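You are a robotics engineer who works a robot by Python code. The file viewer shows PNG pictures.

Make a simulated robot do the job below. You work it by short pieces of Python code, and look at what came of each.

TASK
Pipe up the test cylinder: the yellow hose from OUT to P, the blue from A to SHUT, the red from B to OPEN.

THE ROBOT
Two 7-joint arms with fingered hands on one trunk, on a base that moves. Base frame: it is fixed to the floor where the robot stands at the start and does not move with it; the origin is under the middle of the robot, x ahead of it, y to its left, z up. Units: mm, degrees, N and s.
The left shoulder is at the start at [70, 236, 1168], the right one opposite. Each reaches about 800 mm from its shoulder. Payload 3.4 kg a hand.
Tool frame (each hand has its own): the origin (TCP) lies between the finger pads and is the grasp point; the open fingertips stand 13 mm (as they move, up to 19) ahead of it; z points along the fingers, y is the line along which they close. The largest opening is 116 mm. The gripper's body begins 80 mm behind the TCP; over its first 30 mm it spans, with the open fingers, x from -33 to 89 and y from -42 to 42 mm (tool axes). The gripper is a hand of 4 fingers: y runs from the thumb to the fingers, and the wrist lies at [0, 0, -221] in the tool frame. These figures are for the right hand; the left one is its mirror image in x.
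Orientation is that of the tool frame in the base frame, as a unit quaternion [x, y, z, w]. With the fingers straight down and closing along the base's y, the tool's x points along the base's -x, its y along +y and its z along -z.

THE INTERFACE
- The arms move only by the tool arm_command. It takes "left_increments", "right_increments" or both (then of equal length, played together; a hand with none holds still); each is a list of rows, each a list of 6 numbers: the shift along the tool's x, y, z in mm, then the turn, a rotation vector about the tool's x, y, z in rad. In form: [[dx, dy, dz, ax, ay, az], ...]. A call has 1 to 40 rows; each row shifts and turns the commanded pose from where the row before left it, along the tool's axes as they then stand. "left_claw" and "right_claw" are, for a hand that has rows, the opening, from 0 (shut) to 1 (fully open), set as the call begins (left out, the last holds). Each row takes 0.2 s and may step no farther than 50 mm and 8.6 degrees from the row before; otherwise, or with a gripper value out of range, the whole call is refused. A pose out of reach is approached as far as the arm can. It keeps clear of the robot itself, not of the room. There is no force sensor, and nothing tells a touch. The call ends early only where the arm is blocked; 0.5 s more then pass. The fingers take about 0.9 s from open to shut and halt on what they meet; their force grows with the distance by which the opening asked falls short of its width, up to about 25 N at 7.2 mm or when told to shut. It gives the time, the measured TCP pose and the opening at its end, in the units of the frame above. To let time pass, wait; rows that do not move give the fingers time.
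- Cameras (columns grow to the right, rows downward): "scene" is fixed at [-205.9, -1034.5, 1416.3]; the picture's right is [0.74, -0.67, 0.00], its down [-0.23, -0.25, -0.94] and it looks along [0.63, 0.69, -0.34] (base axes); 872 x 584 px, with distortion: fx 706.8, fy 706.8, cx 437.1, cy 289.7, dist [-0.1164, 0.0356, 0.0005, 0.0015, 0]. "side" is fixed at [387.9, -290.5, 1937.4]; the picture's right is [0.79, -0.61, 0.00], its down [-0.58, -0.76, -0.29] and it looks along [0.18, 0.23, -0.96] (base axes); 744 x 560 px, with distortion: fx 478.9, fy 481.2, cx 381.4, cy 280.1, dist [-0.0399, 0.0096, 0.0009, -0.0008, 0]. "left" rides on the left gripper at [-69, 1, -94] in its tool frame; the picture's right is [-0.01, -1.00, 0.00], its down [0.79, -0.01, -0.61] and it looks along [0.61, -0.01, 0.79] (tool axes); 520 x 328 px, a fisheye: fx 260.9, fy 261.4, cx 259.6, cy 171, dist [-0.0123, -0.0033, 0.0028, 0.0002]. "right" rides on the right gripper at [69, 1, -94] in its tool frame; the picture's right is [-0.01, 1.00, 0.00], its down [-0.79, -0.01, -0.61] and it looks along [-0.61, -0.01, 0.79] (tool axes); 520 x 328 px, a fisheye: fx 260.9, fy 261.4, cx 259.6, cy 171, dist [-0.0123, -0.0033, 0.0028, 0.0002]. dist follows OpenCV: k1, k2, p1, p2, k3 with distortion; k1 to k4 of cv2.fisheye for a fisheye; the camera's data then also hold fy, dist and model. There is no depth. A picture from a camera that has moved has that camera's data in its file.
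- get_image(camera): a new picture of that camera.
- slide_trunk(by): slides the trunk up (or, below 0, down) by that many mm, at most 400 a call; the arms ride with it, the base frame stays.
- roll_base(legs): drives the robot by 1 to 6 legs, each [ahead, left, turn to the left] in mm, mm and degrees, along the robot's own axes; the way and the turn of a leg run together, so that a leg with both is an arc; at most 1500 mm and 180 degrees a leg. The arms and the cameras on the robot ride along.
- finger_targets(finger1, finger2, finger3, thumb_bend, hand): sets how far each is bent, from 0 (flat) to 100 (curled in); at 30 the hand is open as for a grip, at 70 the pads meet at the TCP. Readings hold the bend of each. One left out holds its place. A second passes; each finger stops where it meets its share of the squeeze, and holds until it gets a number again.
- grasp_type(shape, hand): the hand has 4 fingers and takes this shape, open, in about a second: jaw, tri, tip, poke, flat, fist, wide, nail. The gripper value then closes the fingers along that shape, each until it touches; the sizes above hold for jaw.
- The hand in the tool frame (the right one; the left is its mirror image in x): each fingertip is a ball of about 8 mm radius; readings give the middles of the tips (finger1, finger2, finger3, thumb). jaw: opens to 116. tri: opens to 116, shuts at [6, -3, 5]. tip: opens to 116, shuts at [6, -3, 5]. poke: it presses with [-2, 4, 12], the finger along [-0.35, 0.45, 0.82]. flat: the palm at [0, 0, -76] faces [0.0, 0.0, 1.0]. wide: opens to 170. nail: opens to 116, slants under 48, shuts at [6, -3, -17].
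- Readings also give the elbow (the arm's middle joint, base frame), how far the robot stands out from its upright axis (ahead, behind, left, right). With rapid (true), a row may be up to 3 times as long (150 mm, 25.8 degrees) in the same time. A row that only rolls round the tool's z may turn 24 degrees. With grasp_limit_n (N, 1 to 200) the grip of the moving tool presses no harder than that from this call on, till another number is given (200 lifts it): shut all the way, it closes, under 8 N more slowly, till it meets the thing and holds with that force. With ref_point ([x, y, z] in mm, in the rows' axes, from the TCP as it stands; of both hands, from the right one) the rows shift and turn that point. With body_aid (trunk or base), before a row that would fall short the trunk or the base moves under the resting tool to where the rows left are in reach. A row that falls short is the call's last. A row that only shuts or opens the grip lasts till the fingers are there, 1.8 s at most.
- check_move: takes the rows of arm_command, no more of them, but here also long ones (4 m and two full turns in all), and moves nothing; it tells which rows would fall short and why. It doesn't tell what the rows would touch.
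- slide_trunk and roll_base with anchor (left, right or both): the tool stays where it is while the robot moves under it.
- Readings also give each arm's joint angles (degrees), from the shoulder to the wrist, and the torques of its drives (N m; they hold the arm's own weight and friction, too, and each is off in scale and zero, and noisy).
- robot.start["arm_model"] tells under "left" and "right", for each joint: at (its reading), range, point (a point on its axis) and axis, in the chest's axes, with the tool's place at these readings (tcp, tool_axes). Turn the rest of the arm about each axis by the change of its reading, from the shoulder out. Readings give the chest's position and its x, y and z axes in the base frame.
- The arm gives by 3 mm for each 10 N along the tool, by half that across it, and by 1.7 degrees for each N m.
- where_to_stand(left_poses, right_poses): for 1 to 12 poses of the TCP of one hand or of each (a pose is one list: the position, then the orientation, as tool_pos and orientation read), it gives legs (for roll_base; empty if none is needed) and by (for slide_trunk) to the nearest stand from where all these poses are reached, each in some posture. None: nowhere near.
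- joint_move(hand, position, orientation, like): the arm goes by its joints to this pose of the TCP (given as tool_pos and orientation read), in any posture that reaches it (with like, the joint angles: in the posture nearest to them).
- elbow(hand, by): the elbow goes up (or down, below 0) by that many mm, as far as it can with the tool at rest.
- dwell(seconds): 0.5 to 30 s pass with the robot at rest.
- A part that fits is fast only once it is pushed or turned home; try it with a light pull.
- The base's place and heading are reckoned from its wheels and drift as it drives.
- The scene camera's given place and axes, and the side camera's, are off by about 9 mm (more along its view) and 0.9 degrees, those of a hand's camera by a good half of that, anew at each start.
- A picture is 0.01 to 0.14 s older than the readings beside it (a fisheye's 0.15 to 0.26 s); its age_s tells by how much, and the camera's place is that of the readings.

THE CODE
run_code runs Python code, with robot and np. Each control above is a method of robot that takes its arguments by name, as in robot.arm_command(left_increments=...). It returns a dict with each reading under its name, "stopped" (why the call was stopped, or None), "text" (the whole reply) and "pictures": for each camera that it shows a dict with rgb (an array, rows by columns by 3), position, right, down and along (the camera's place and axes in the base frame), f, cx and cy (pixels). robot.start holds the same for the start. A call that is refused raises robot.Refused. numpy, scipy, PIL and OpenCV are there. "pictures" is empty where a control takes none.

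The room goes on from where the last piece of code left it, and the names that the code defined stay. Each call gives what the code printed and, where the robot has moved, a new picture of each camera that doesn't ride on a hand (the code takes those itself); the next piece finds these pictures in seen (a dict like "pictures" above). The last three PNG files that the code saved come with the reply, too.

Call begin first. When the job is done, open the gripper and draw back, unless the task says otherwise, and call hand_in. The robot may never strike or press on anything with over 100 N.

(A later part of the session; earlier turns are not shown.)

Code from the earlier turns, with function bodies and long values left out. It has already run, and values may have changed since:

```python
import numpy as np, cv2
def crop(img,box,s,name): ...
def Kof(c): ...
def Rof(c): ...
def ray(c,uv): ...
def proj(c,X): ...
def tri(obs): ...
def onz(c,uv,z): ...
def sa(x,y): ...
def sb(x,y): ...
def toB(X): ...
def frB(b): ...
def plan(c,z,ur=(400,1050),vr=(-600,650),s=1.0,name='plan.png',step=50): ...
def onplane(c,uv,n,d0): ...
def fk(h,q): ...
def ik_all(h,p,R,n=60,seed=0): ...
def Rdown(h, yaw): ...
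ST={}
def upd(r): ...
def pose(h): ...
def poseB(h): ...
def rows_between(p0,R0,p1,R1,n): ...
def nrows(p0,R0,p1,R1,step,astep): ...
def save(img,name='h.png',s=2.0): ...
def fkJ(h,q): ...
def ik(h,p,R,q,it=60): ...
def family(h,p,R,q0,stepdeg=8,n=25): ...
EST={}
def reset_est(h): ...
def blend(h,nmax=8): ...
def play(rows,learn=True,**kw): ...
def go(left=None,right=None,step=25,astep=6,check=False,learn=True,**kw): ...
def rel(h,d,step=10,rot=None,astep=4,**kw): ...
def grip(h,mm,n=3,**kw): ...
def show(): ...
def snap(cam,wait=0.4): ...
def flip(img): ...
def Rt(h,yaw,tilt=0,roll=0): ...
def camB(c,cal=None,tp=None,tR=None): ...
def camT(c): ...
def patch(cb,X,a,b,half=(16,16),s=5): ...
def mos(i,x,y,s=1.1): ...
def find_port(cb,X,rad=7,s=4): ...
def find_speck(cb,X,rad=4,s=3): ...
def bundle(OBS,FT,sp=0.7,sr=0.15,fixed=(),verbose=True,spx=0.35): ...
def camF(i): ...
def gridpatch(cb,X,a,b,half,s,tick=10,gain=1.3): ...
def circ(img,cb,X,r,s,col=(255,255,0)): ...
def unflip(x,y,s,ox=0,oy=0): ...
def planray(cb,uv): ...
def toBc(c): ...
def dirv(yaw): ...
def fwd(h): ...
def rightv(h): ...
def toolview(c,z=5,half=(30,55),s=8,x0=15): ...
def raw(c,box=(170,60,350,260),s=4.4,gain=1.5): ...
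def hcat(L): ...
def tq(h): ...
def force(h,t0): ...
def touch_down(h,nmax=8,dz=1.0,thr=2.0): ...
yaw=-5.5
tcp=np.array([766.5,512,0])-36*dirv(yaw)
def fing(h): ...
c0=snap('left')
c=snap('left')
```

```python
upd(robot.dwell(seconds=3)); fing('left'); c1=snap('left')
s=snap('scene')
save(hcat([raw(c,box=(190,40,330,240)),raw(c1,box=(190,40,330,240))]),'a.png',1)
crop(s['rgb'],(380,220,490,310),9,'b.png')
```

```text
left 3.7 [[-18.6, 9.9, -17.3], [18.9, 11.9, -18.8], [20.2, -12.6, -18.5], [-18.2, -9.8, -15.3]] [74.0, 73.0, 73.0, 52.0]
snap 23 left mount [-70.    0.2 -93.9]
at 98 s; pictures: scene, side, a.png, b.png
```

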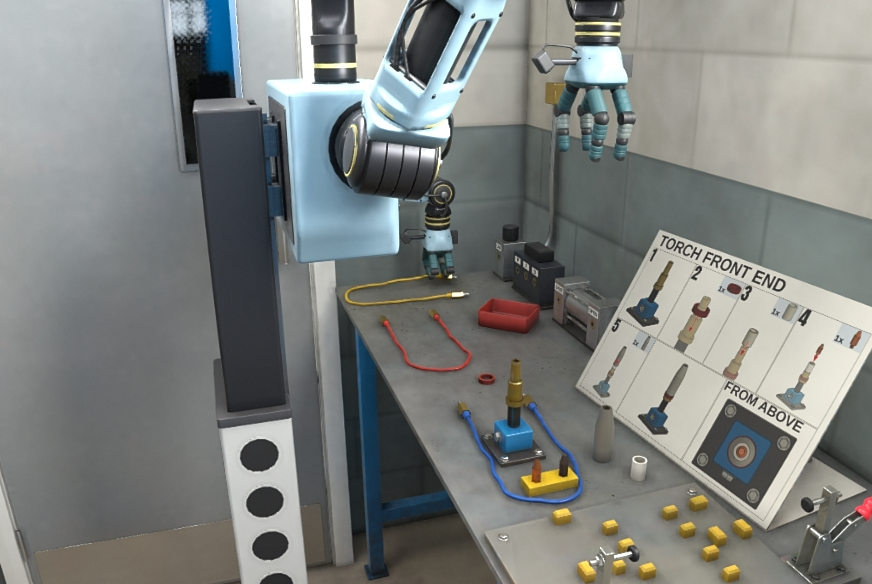

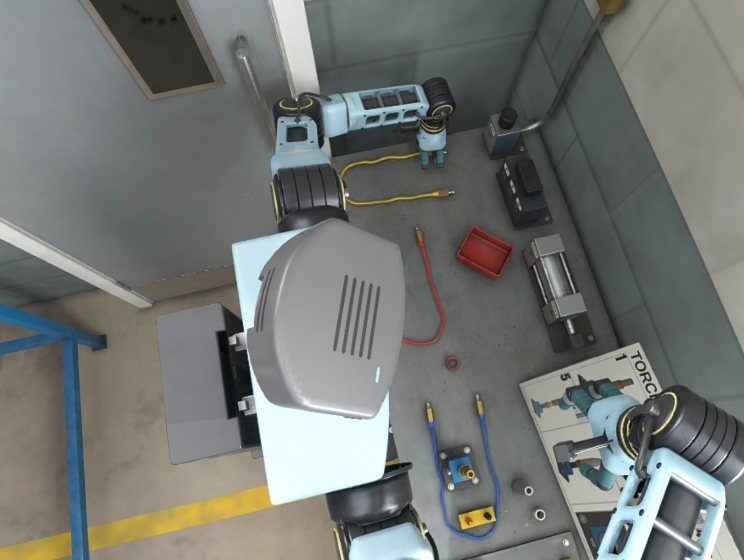

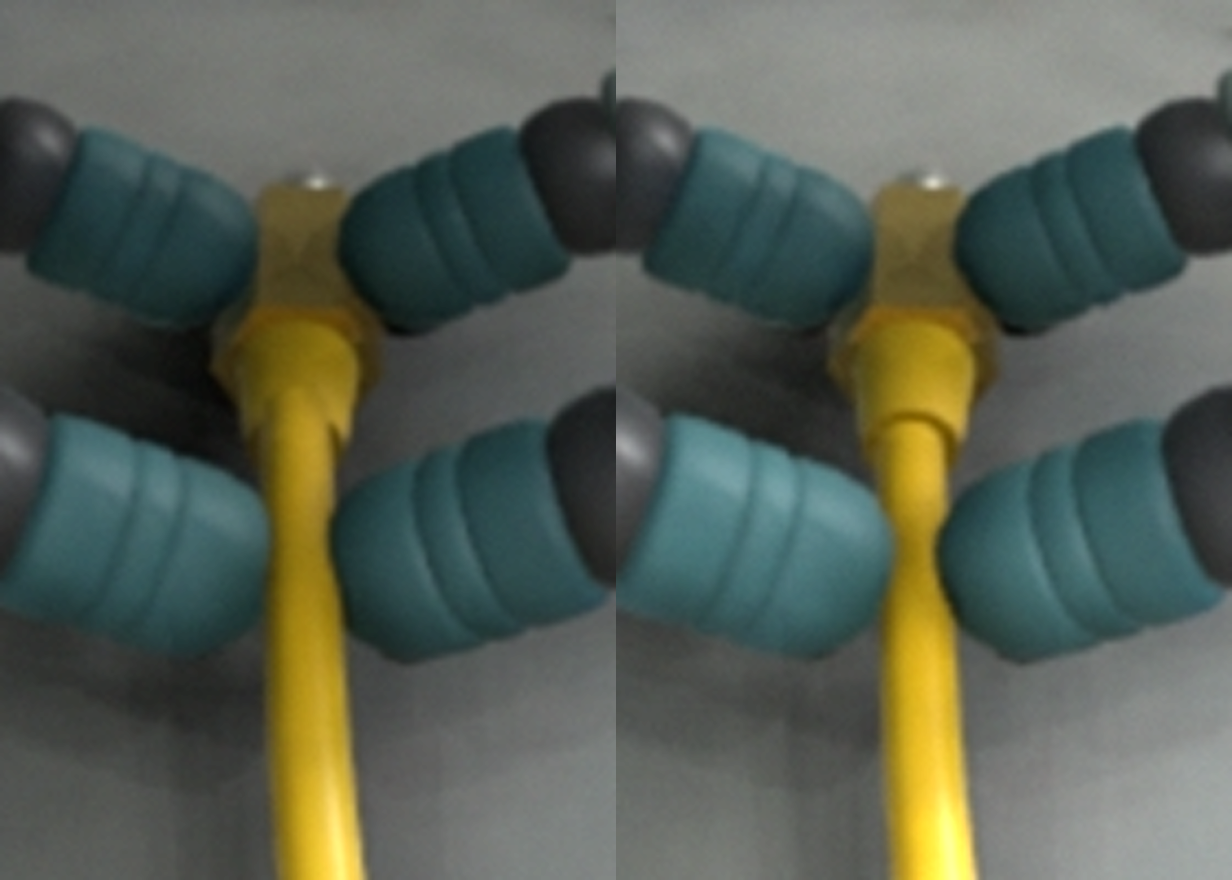

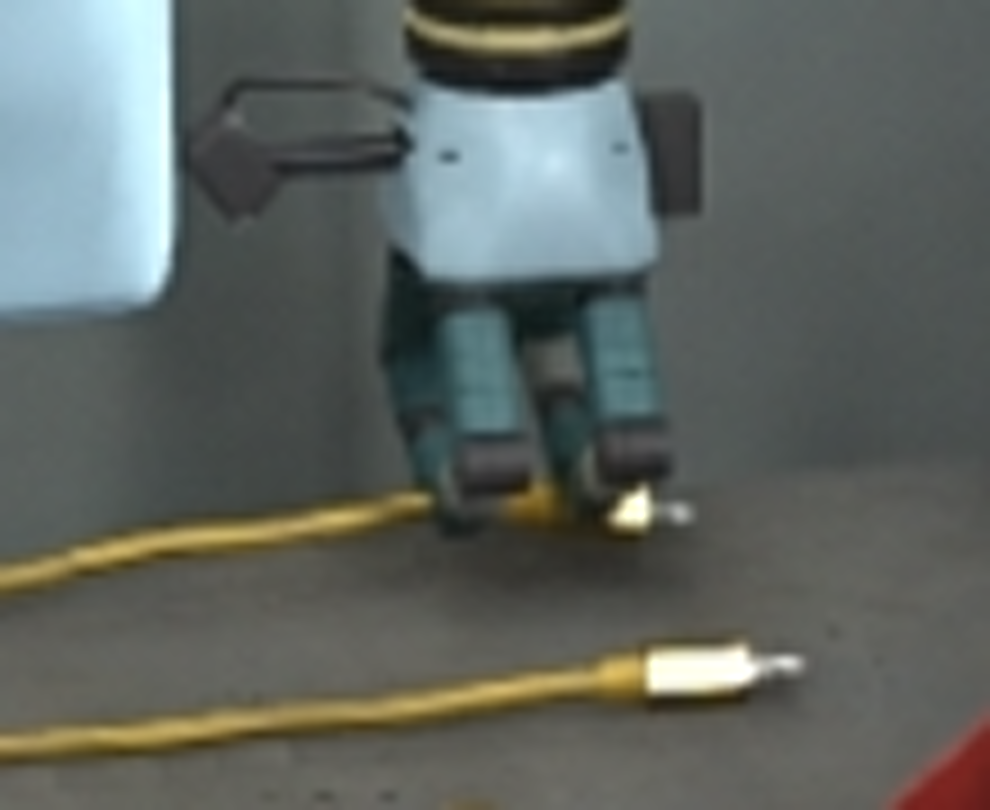

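```python
go(left=((tcp[0],tcp[1],844),None),step=5)
grip('left',30,n=4,grasp_limit_n=200)
rel('left',(0,0,50),step=12)
upd(robot.grasp_type(shape='jaw',hand='left'))
grip('left',30,n=6)
go(left=((tcp[0],tcp[1],878),None),step=8)
c=snap('left'); show()
save(hcat([gridpatch(camB(c),(750,512,858.5),(0,-1,0),(-1,0,0),(25,55),8,tick=5),raw(c)]),'a.png',1)
```

```text
snap 25 left mount [-68.5  -0.7 -93. ]
left est [730.6 515.4 878.1] meas-est [-0.2 -0.4  0.6] x [0.995, -0.095, -0.002] z [-0.002, -0.0, -1.0] op 30.4 elb [ 431.8  470.4 1151.4] q [-11.5, 59.5, 5.6, 89.9, -120.1, 83.4, 81.4]
right est [ 735.6 -173.1 1276.3] meas-est [-0.2  0.1  0.8] x [-1.0, -0.005, 0.0] z [0.0, 0.0, -1.0] op 69.4 elb [ 504.3 -370.2 1519.2] q [-10.7, 146.5, 37.4, 112.4, -33.3, 81.6, 133.2]
chest [ 367.1   -0.9 1289.2] t 107.9
at 108 s; pictures: scene, side, a.png
```

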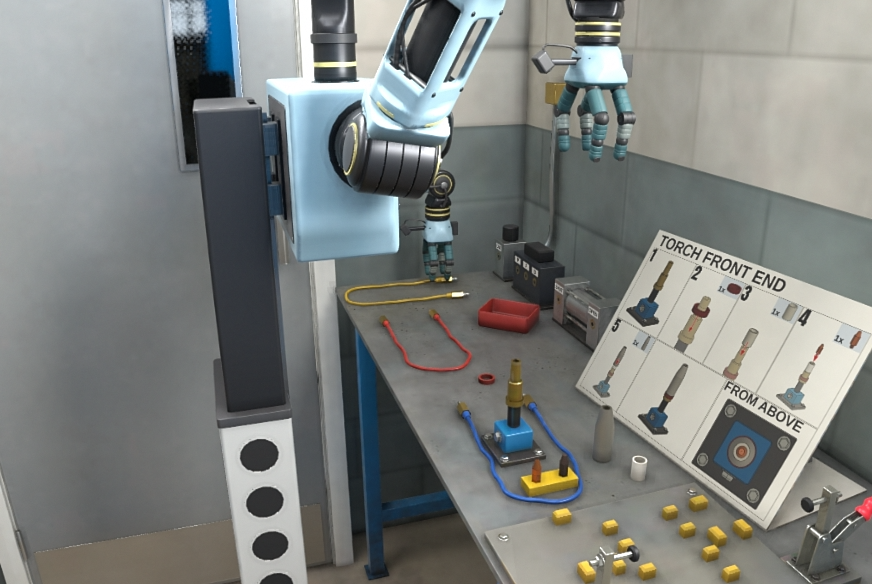

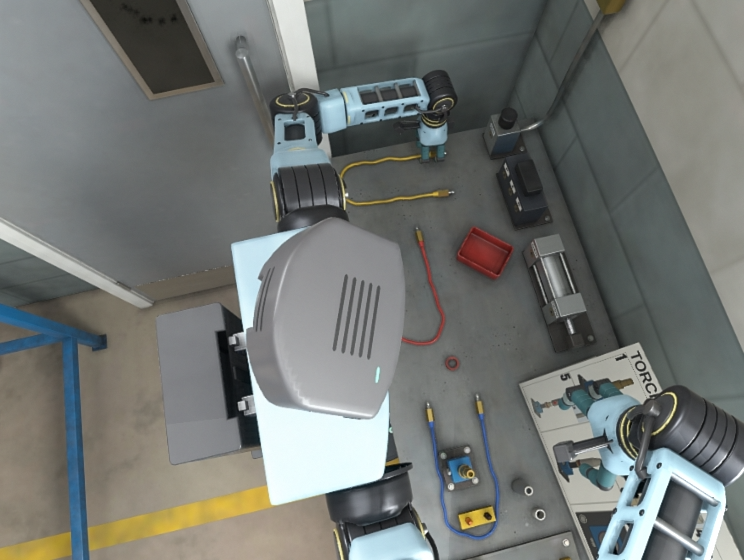

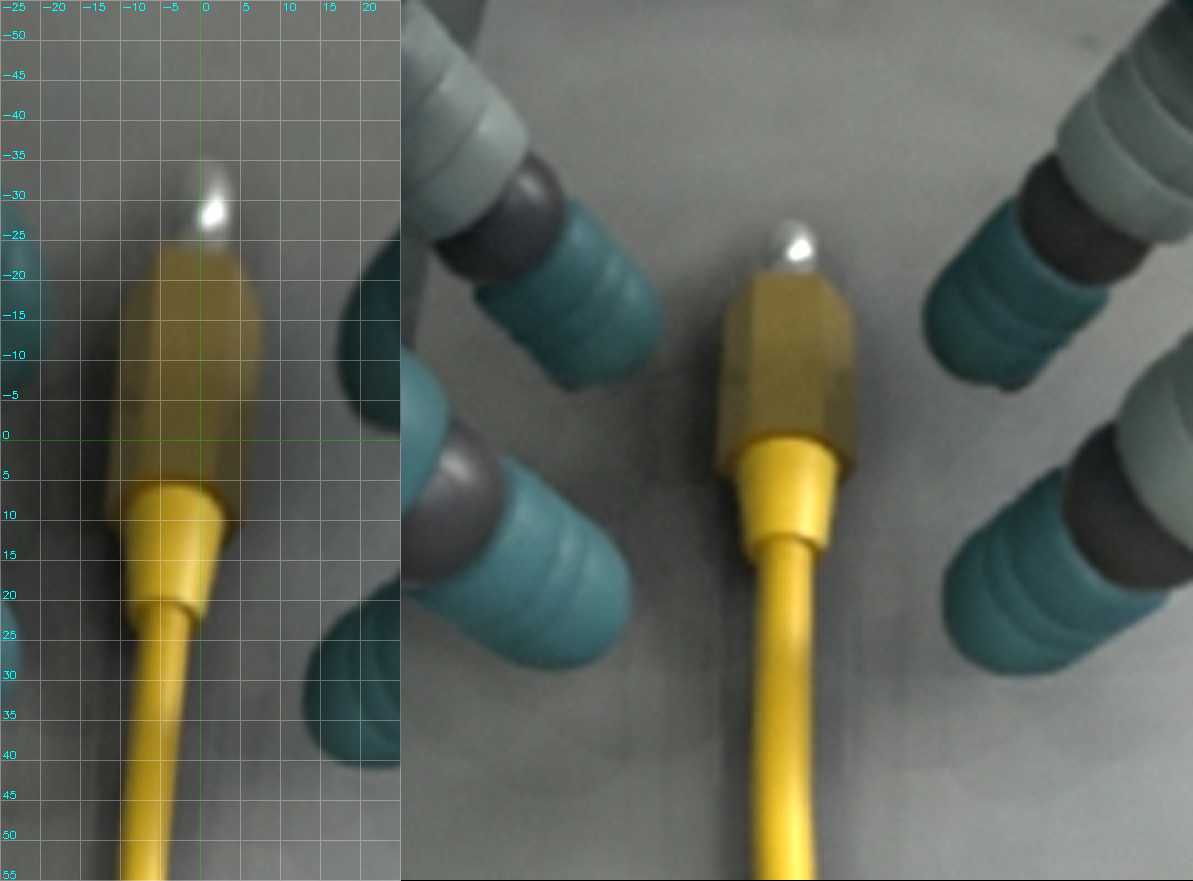

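```python
go(left=((730.3,515.7,865),None),step=6)
grip('left',21,n=3)
go(left=((730.3,515.7,861.8),None),step=2,learn=False)
upd(robot.finger_targets(hand='left',finger2=72,finger3=72)); fing('left'); c0=snap('left')
rel('left',(0,0,16),step=4); fing('left'); c=snap('left')
rel('left',(0,0,32),step=6); fing('left'); c1=snap('left')
save(hcat([raw(a,box=(210,60,320,260)) for a in (c0,c,c1)]),'a.png',1)
```

```text
left 22.1 [[-18.6, 18.0, 5.7], [19.1, 14.9, 5.1], [19.3, -13.5, 4.6], [-19.0, -19.2, 4.8]] [63.0, 65.0, 65.0, 62.0]
snap 26 left mount [-67.9   1.2 -94.6]
left 22.3 [[-18.6, 18.0, 5.7], [19.0, 9.5, 5.2], [19.3, -7.4, 4.0], [-19.0, -19.2, 4.8]] [63.0, 69.0, 70.0, 62.0]
snap 27 left mount [-69.    1.  -94.5]
left 22.3 [[-18.6, 18.0, 5.7], [19.0, 9.5, 5.2], [19.3, -7.4, 4.0], [-19.0, -19.2, 4.8]] [63.0, 69.0, 70.0, 62.0]
snap 28 left mount [-69.2   1.4 -95.9]
at 114 s; pictures: scene, side, a.png
```

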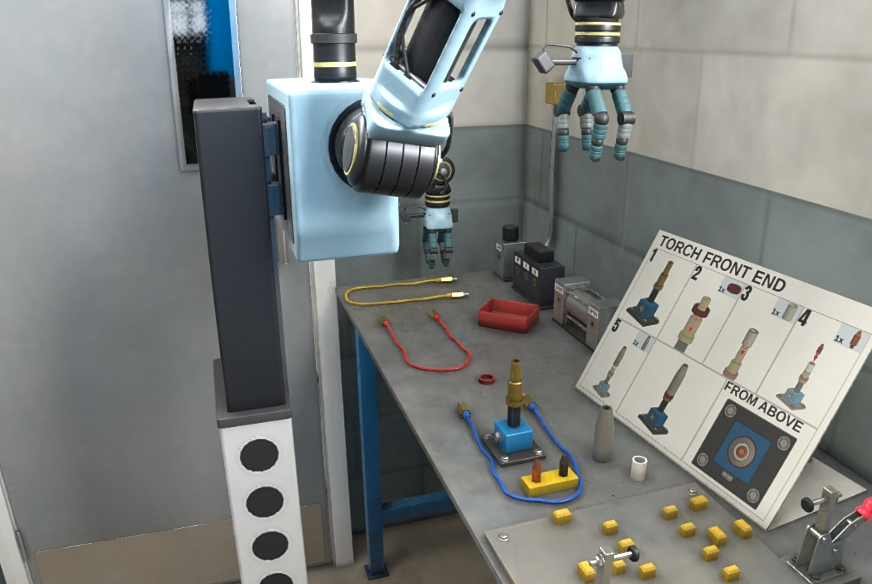

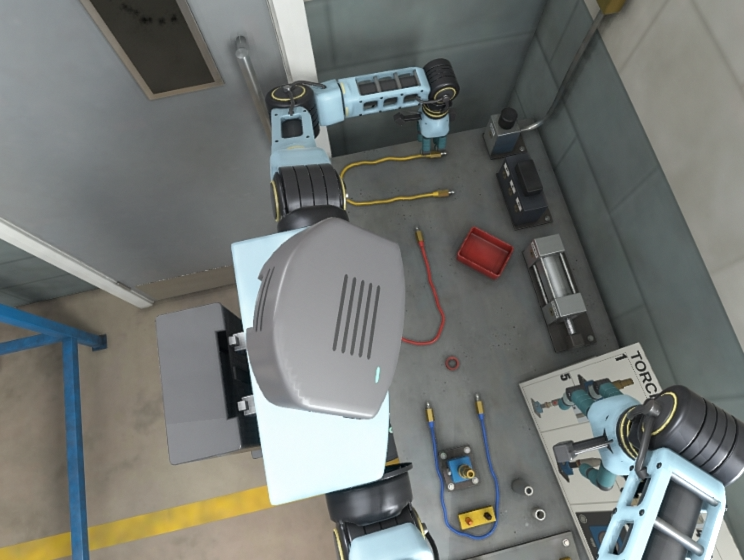

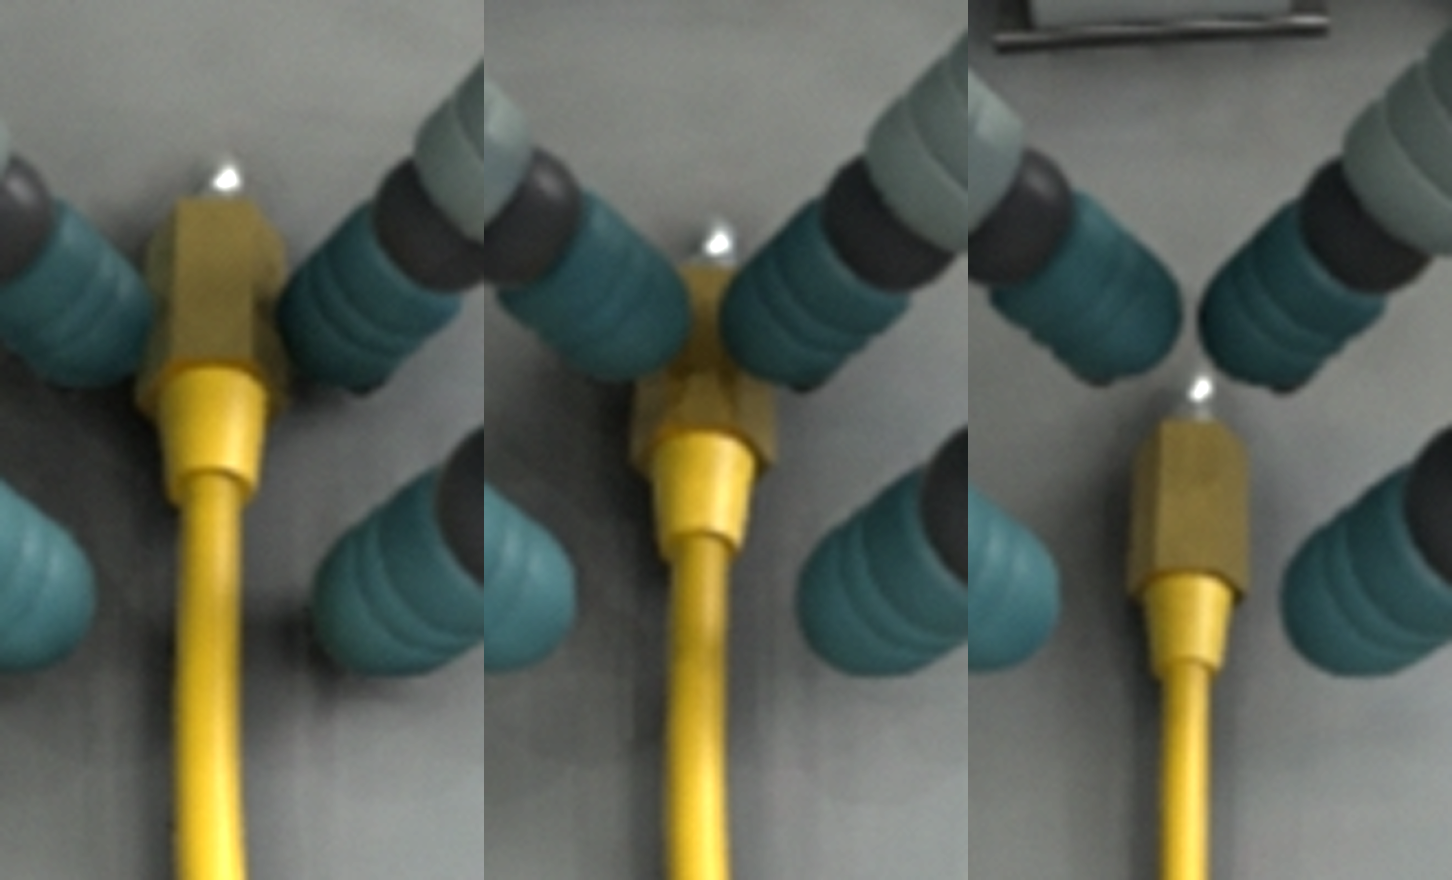

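```python
grip('left',28,n=4)
yaw=-5.3; tcp=np.array([765.5,512.8,0])-(33+19)*dirv(yaw)
go(left=((tcp[0],tcp[1],866),Rt('left',yaw)),step=8)
go(left=((tcp[0],tcp[1],861.8),None),step=2,learn=False); ca=snap('left')
grip('left',0,n=5,grasp_limit_n=12,learn=False); fing('left'); c0=snap('left')
rel('left',(0,0,16),step=4); fing('left'); c=snap('left')
save(hcat([raw(a,box=(210,60,320,260)) for a in (ca,c0,c)]),'a.png',1)
```

```text
snap 29 left mount [-69.1  -0.3 -94.9]
left 0.1 [[-18.7, 10.1, 6.6], [19.1, 10.5, 3.2], [18.9, -10.2, 4.5], [-18.3, -7.6, 5.9]] [69.0, 68.0, 69.0, 70.0]
snap 30 left mount [-67.7   0.9 -96.6]
left 0.1 [[-18.7, 10.1, 6.6], [19.2, 6.2, 2.9], [19.0, -4.2, 1.9], [-18.3, -7.6, 5.9]] [68.0, 71.0, 72.0, 70.0]
snap 31 left mount [-70.    1.3 -95. ]
at 122 s; pictures: scene, side, a.png
```

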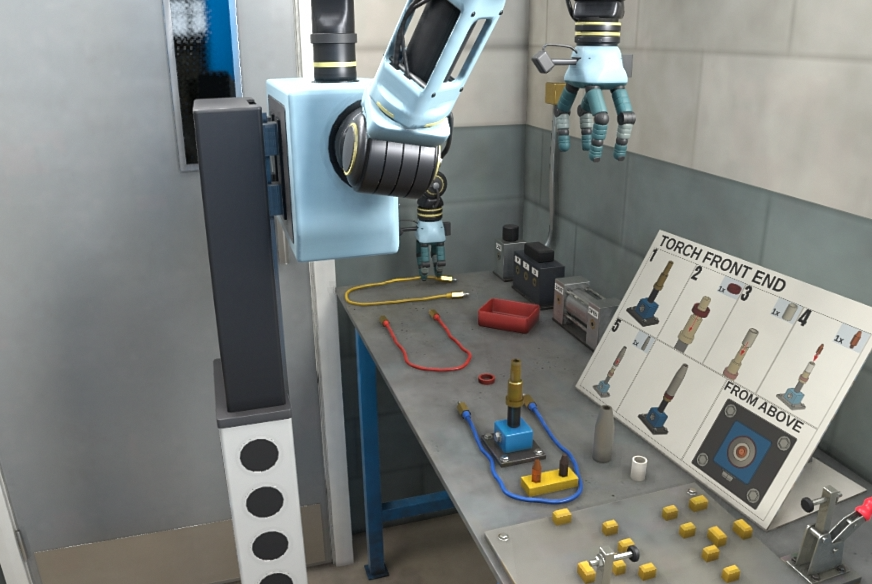

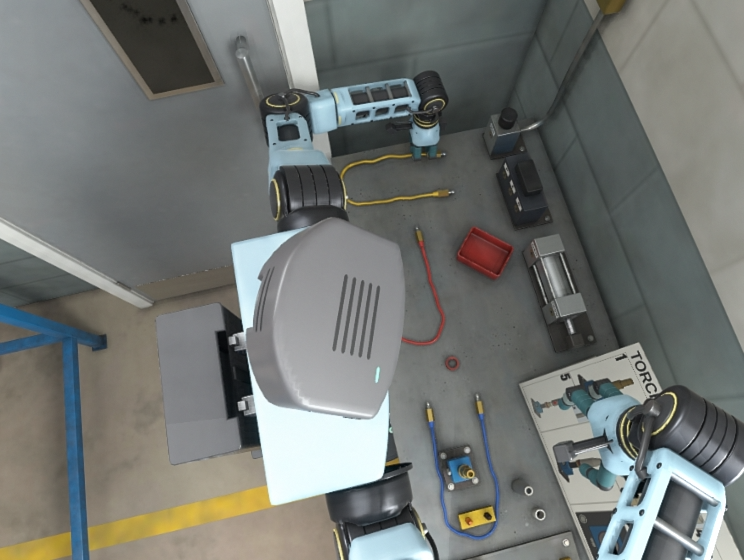

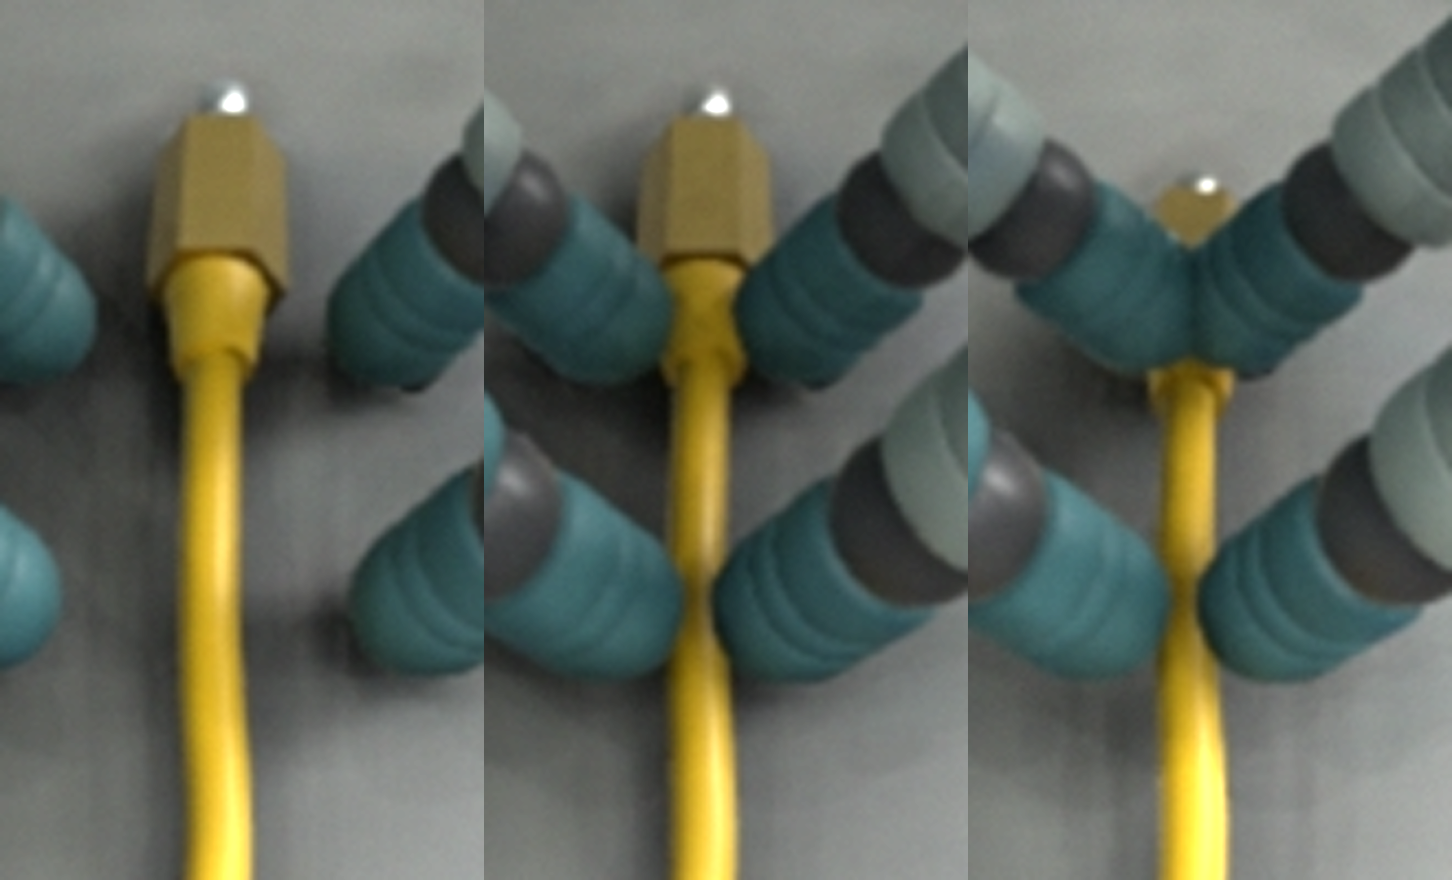

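```python
upd(robot.finger_targets(hand='left',finger2=60,finger3=60)); fing('left'); cb_=snap('left')
go(left=((tcp[0],tcp[1],863.5),None),step=5)
grip('left',28,n=4,grasp_limit_n=200)
rel('left',(0,0,20),step=10)
tcp=np.array([765.5,512.8,0])-(14-19)*dirv(yaw)
go(left=((tcp[0],tcp[1],883),None),step=15)
go(left=((tcp[0],tcp[1],866),None),step=8)
ca=snap('left')
save(hcat([raw(cb_,box=(210,60,320,260)),raw(ca,box=(200,100,320,300)),toolview(ca,z=7.5,x0=-15,half=(20,55))]),'a.png',1)
```

```text
left 3.0 [[-18.7, 10.1, 6.6], [18.9, 22.0, 4.7], [18.9, -20.5, 4.1], [-18.3, -7.6, 5.9]] [68.0, 60.0, 62.0, 70.0]
snap 32 left mount [-70.2   1.4 -95. ]
snap 33 left mount [-69.8   1.6 -93.9]
at 130 s; pictures: scene, side, a.png
```

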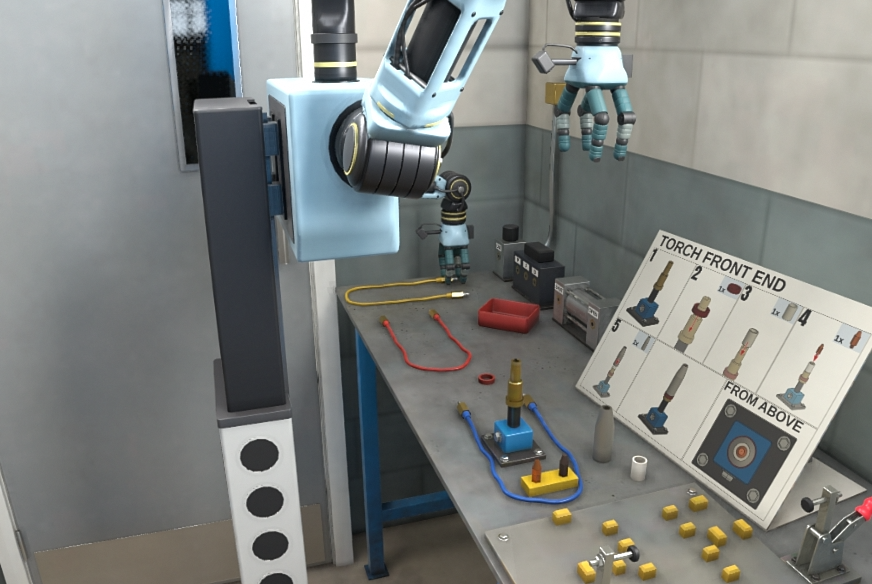

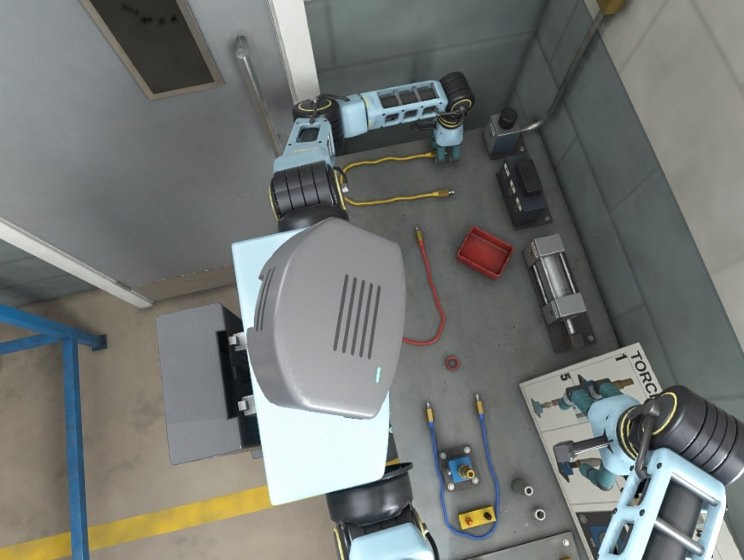

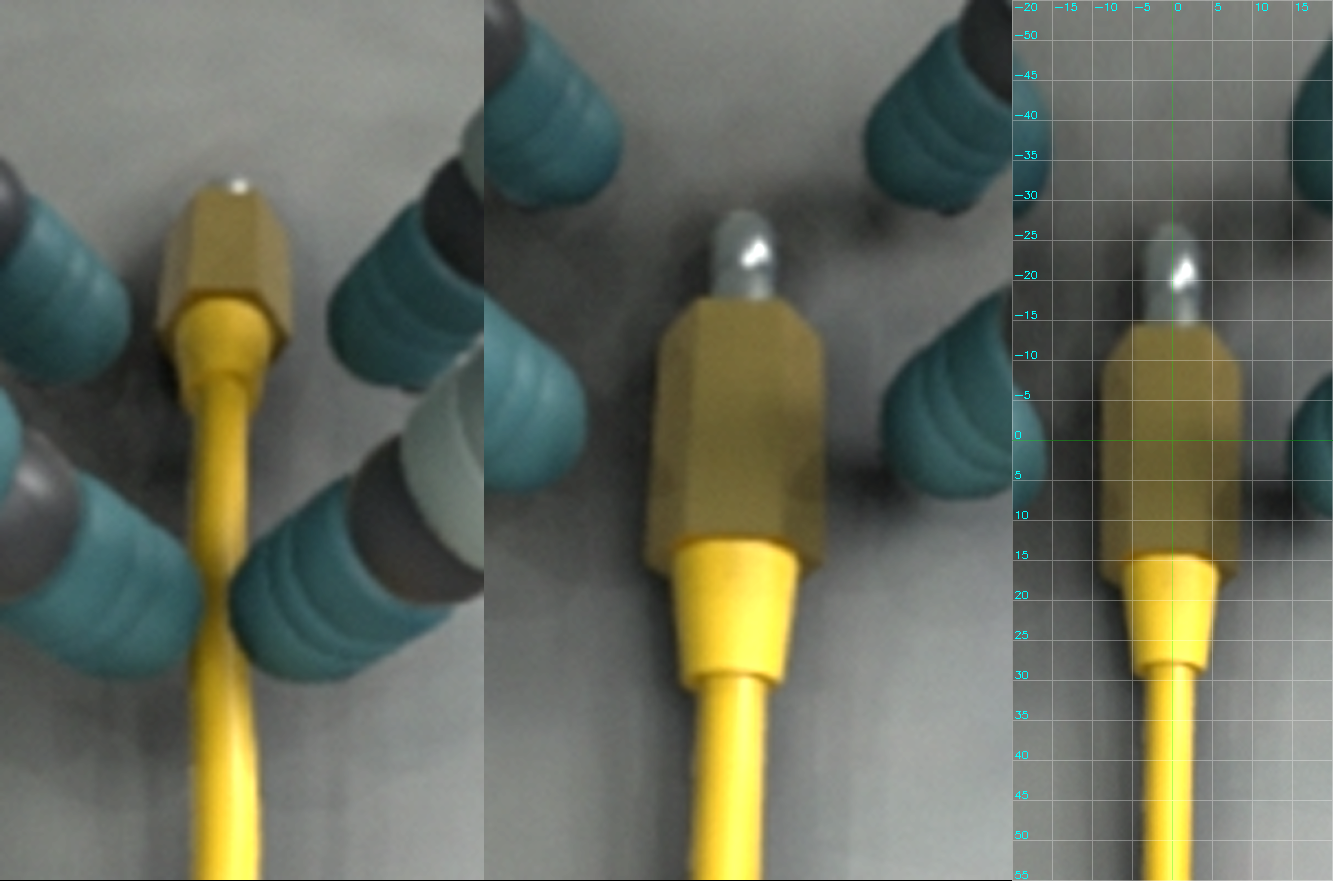

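```python
grip('left',21,n=3)
go(left=((tcp[0],tcp[1],861.3),None),step=2,learn=False)
grip('left',11,n=4,learn=False); fing('left'); L=[snap('left')]
for dz in (3,3,4,8):
    rel('left',(0,0,dz),step=4,learn=False); fing('left'); L.append(snap('left'))
save(hcat([raw(a,box=(225,130,295,280),s=4) for a in L]),'a.png',1)
```

```text
left 12.1 [[-19.4, 14.4, 4.4], [18.3, 7.1, 3.3], [19.1, -7.0, 3.6], [-18.4, -13.7, 4.5]] [66.0, 71.0, 71.0, 65.0]
snap 34 left mount [-67.8   1.  -96.1]
left 12.3 [[-19.6, 13.9, 5.1], [18.4, 7.9, 1.9], [19.0, -6.5, 2.4], [-17.6, -13.9, 3.6]] [66.0, 71.0, 71.0, 65.0]
snap 35 left mount [-68.   -0.1 -94.2]
left 10.9 [[-18.7, 13.5, 3.0], [18.8, 11.0, 3.9], [20.1, -11.5, 4.1], [-18.3, -13.4, 4.4]] [67.0, 68.0, 69.0, 66.0]
snap 36 left mount [-69.1   1.8 -93.3]
left 9.1 [[-19.1, 8.3, 3.5], [19.2, 6.9, 1.9], [18.6, -6.1, 2.7], [-18.3, -10.1, 4.5]] [70.0, 71.0, 71.0, 67.0]
snap 37 left mount [-69.4  -0.1 -93.2]
left 10.1 [[-18.7, 13.1, 5.4], [19.2, 13.2, 5.5], [19.2, -12.7, 4.9], [-17.4, -13.8, 4.1]] [67.0, 66.0, 67.0, 66.0]
snap 38 left mount [-69.2  -1.1 -94.6]
at 137 s; pictures: scene, side, a.png
```

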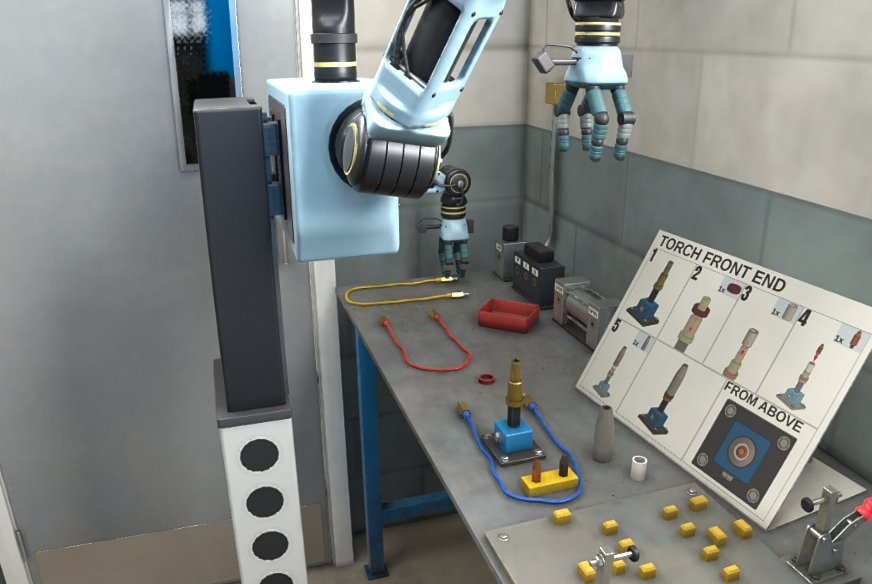

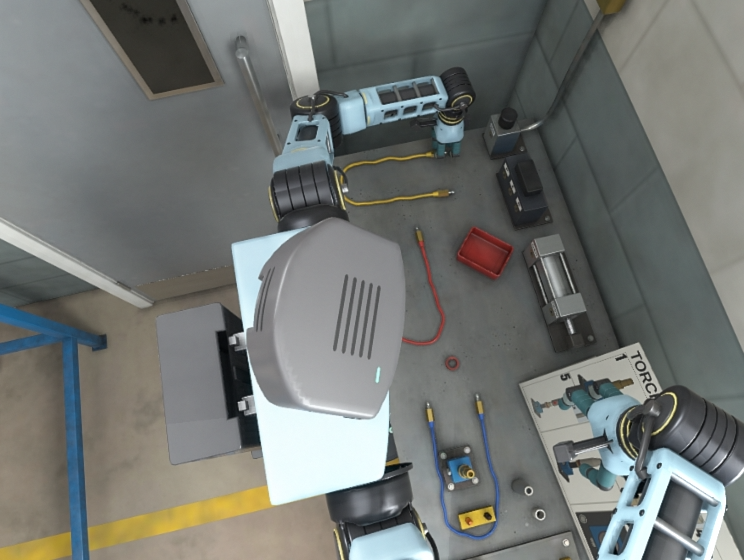

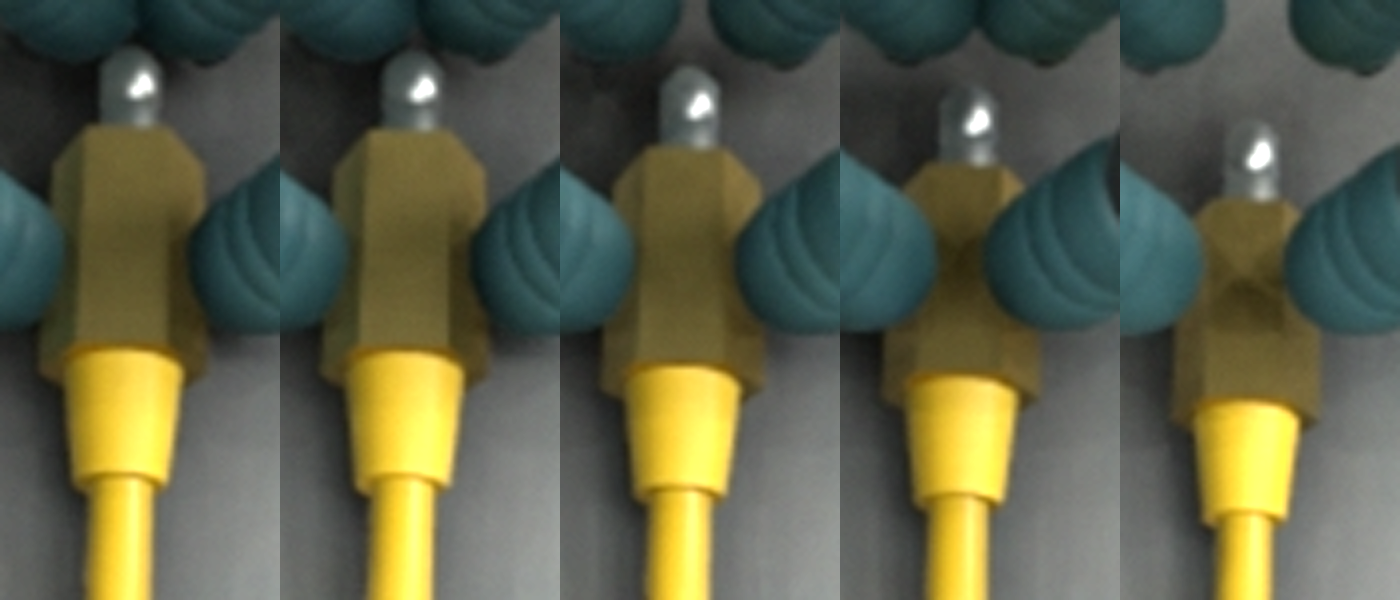

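```python
grip('left',26,n=3)
tcp=np.array([765.5,512.8,0])-(45+19)*dirv(yaw)
go(left=((tcp[0],tcp[1],880),None),step=15)
go(left=((tcp[0],tcp[1],866),None),step=8)
ca=snap('left')
save(hcat([raw(ca,box=(200,60,320,260)),toolview(ca,z=7.5,x0=20,half=(20,55))]),'a.png',1); show()
```

```text
snap 39 left mount [-68.9   0.1 -94.2]
left est [701.8 518.7 866.1] meas-est [ 0.4 -0.3  0.4] x [0.995, -0.095, 0.002] z [0.002, 0.0, -1.0] op 25.4 elb [ 404.3  474.1 1155. ] q [-22.8, 60.0, 12.4, 93.7, -118.8, 79.5, 81.2]
right est [ 735.5 -173.6 1276.4] meas-est [-0.5  0.1 -0.2] x [-1.0, -0.007, 0.002] z [-0.002, -0.0, -1.0] op 69.4 elb [ 503.  -374.3 1517.3] q [-10.7, 146.6, 37.4, 112.3, -33.2, 81.8, 133.2]
chest [ 365.7    0.1 1288.4] t 140.9
at 141 s; pictures: scene, side, a.png
```

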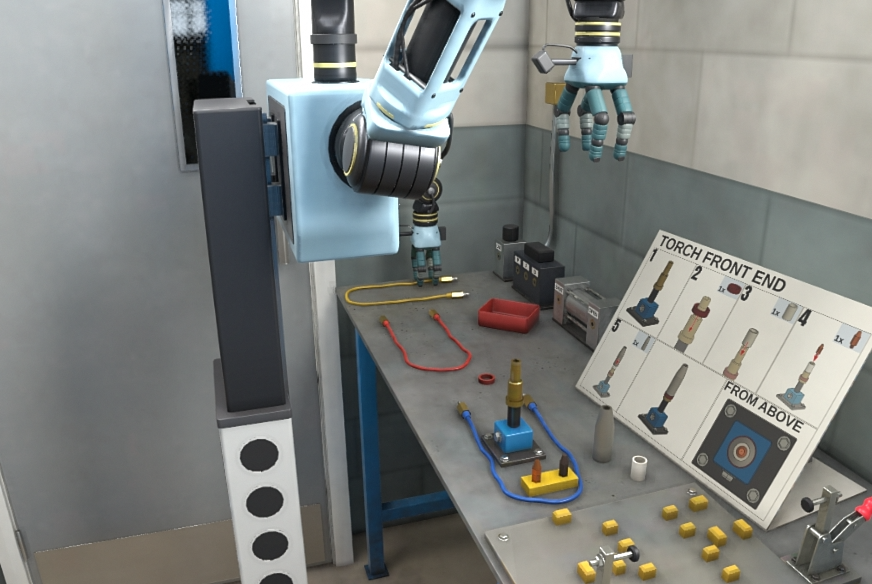

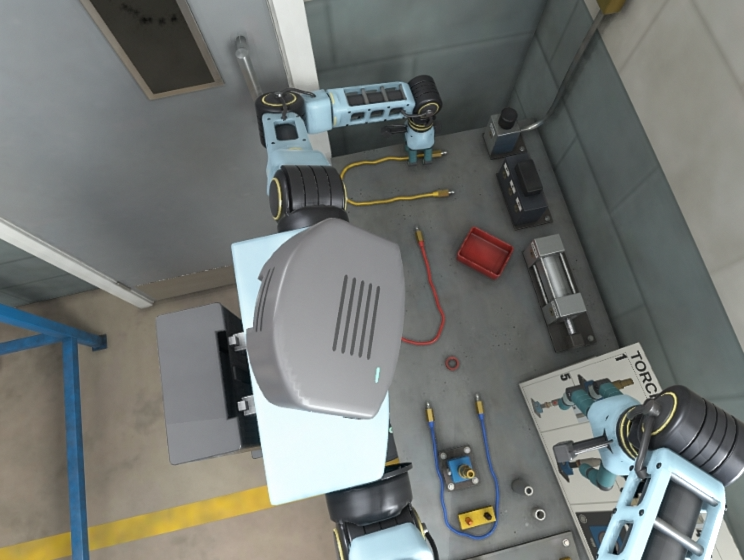

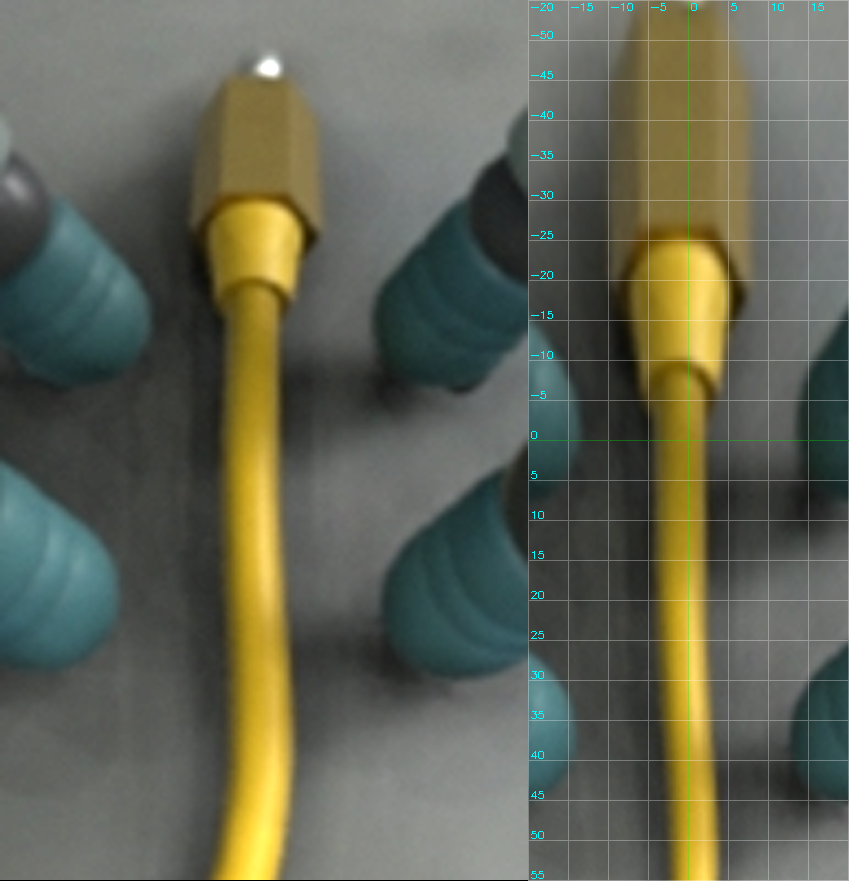

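```python
go(left=((tcp[0],tcp[1],862.2),None),step=2,learn=False)
grip('left',0,n=5,grasp_limit_n=200,learn=False); fing('left'); c0=snap('left')
rel('left',(0,0,16),step=6); fing('left'); c=snap('left')
rel('left',(0,0,36),step=8); fing('left'); c1=snap('left'); s=snap('scene')
save(hcat([raw(a,box=(210,60,320,260)) for a in (c0,c,c1)]),'a.png',1)
crop(s['rgb'],(380,220,490,310),9,'b.png')
```

```text
left 0.0 [[-18.8, 8.0, 5.6], [19.3, 9.4, 6.1], [18.7, -8.7, 6.8], [-18.3, -7.0, 5.4]] [70.0, 69.0, 68.0, 70.0]
snap 40 left mount [-68.3   1.  -93.8]
left 0.0 [[-18.8, 8.0, 5.6], [19.3, 9.4, 6.1], [18.7, -8.7, 6.8], [-18.3, -7.0, 5.4]] [70.0, 69.0, 68.0, 70.0]
snap 41 left mount [-69.3   1.1 -93.8]
left 0.0 [[-18.8, 8.0, 5.6], [19.3, 9.4, 6.1], [18.7, -8.7, 6.8], [-18.3, -7.0, 5.4]] [70.0, 69.0, 68.0, 70.0]
snap 42 left mount [-69.3   1.5 -94.6]
at 147 s; pictures: scene, side, a.png, b.png
```

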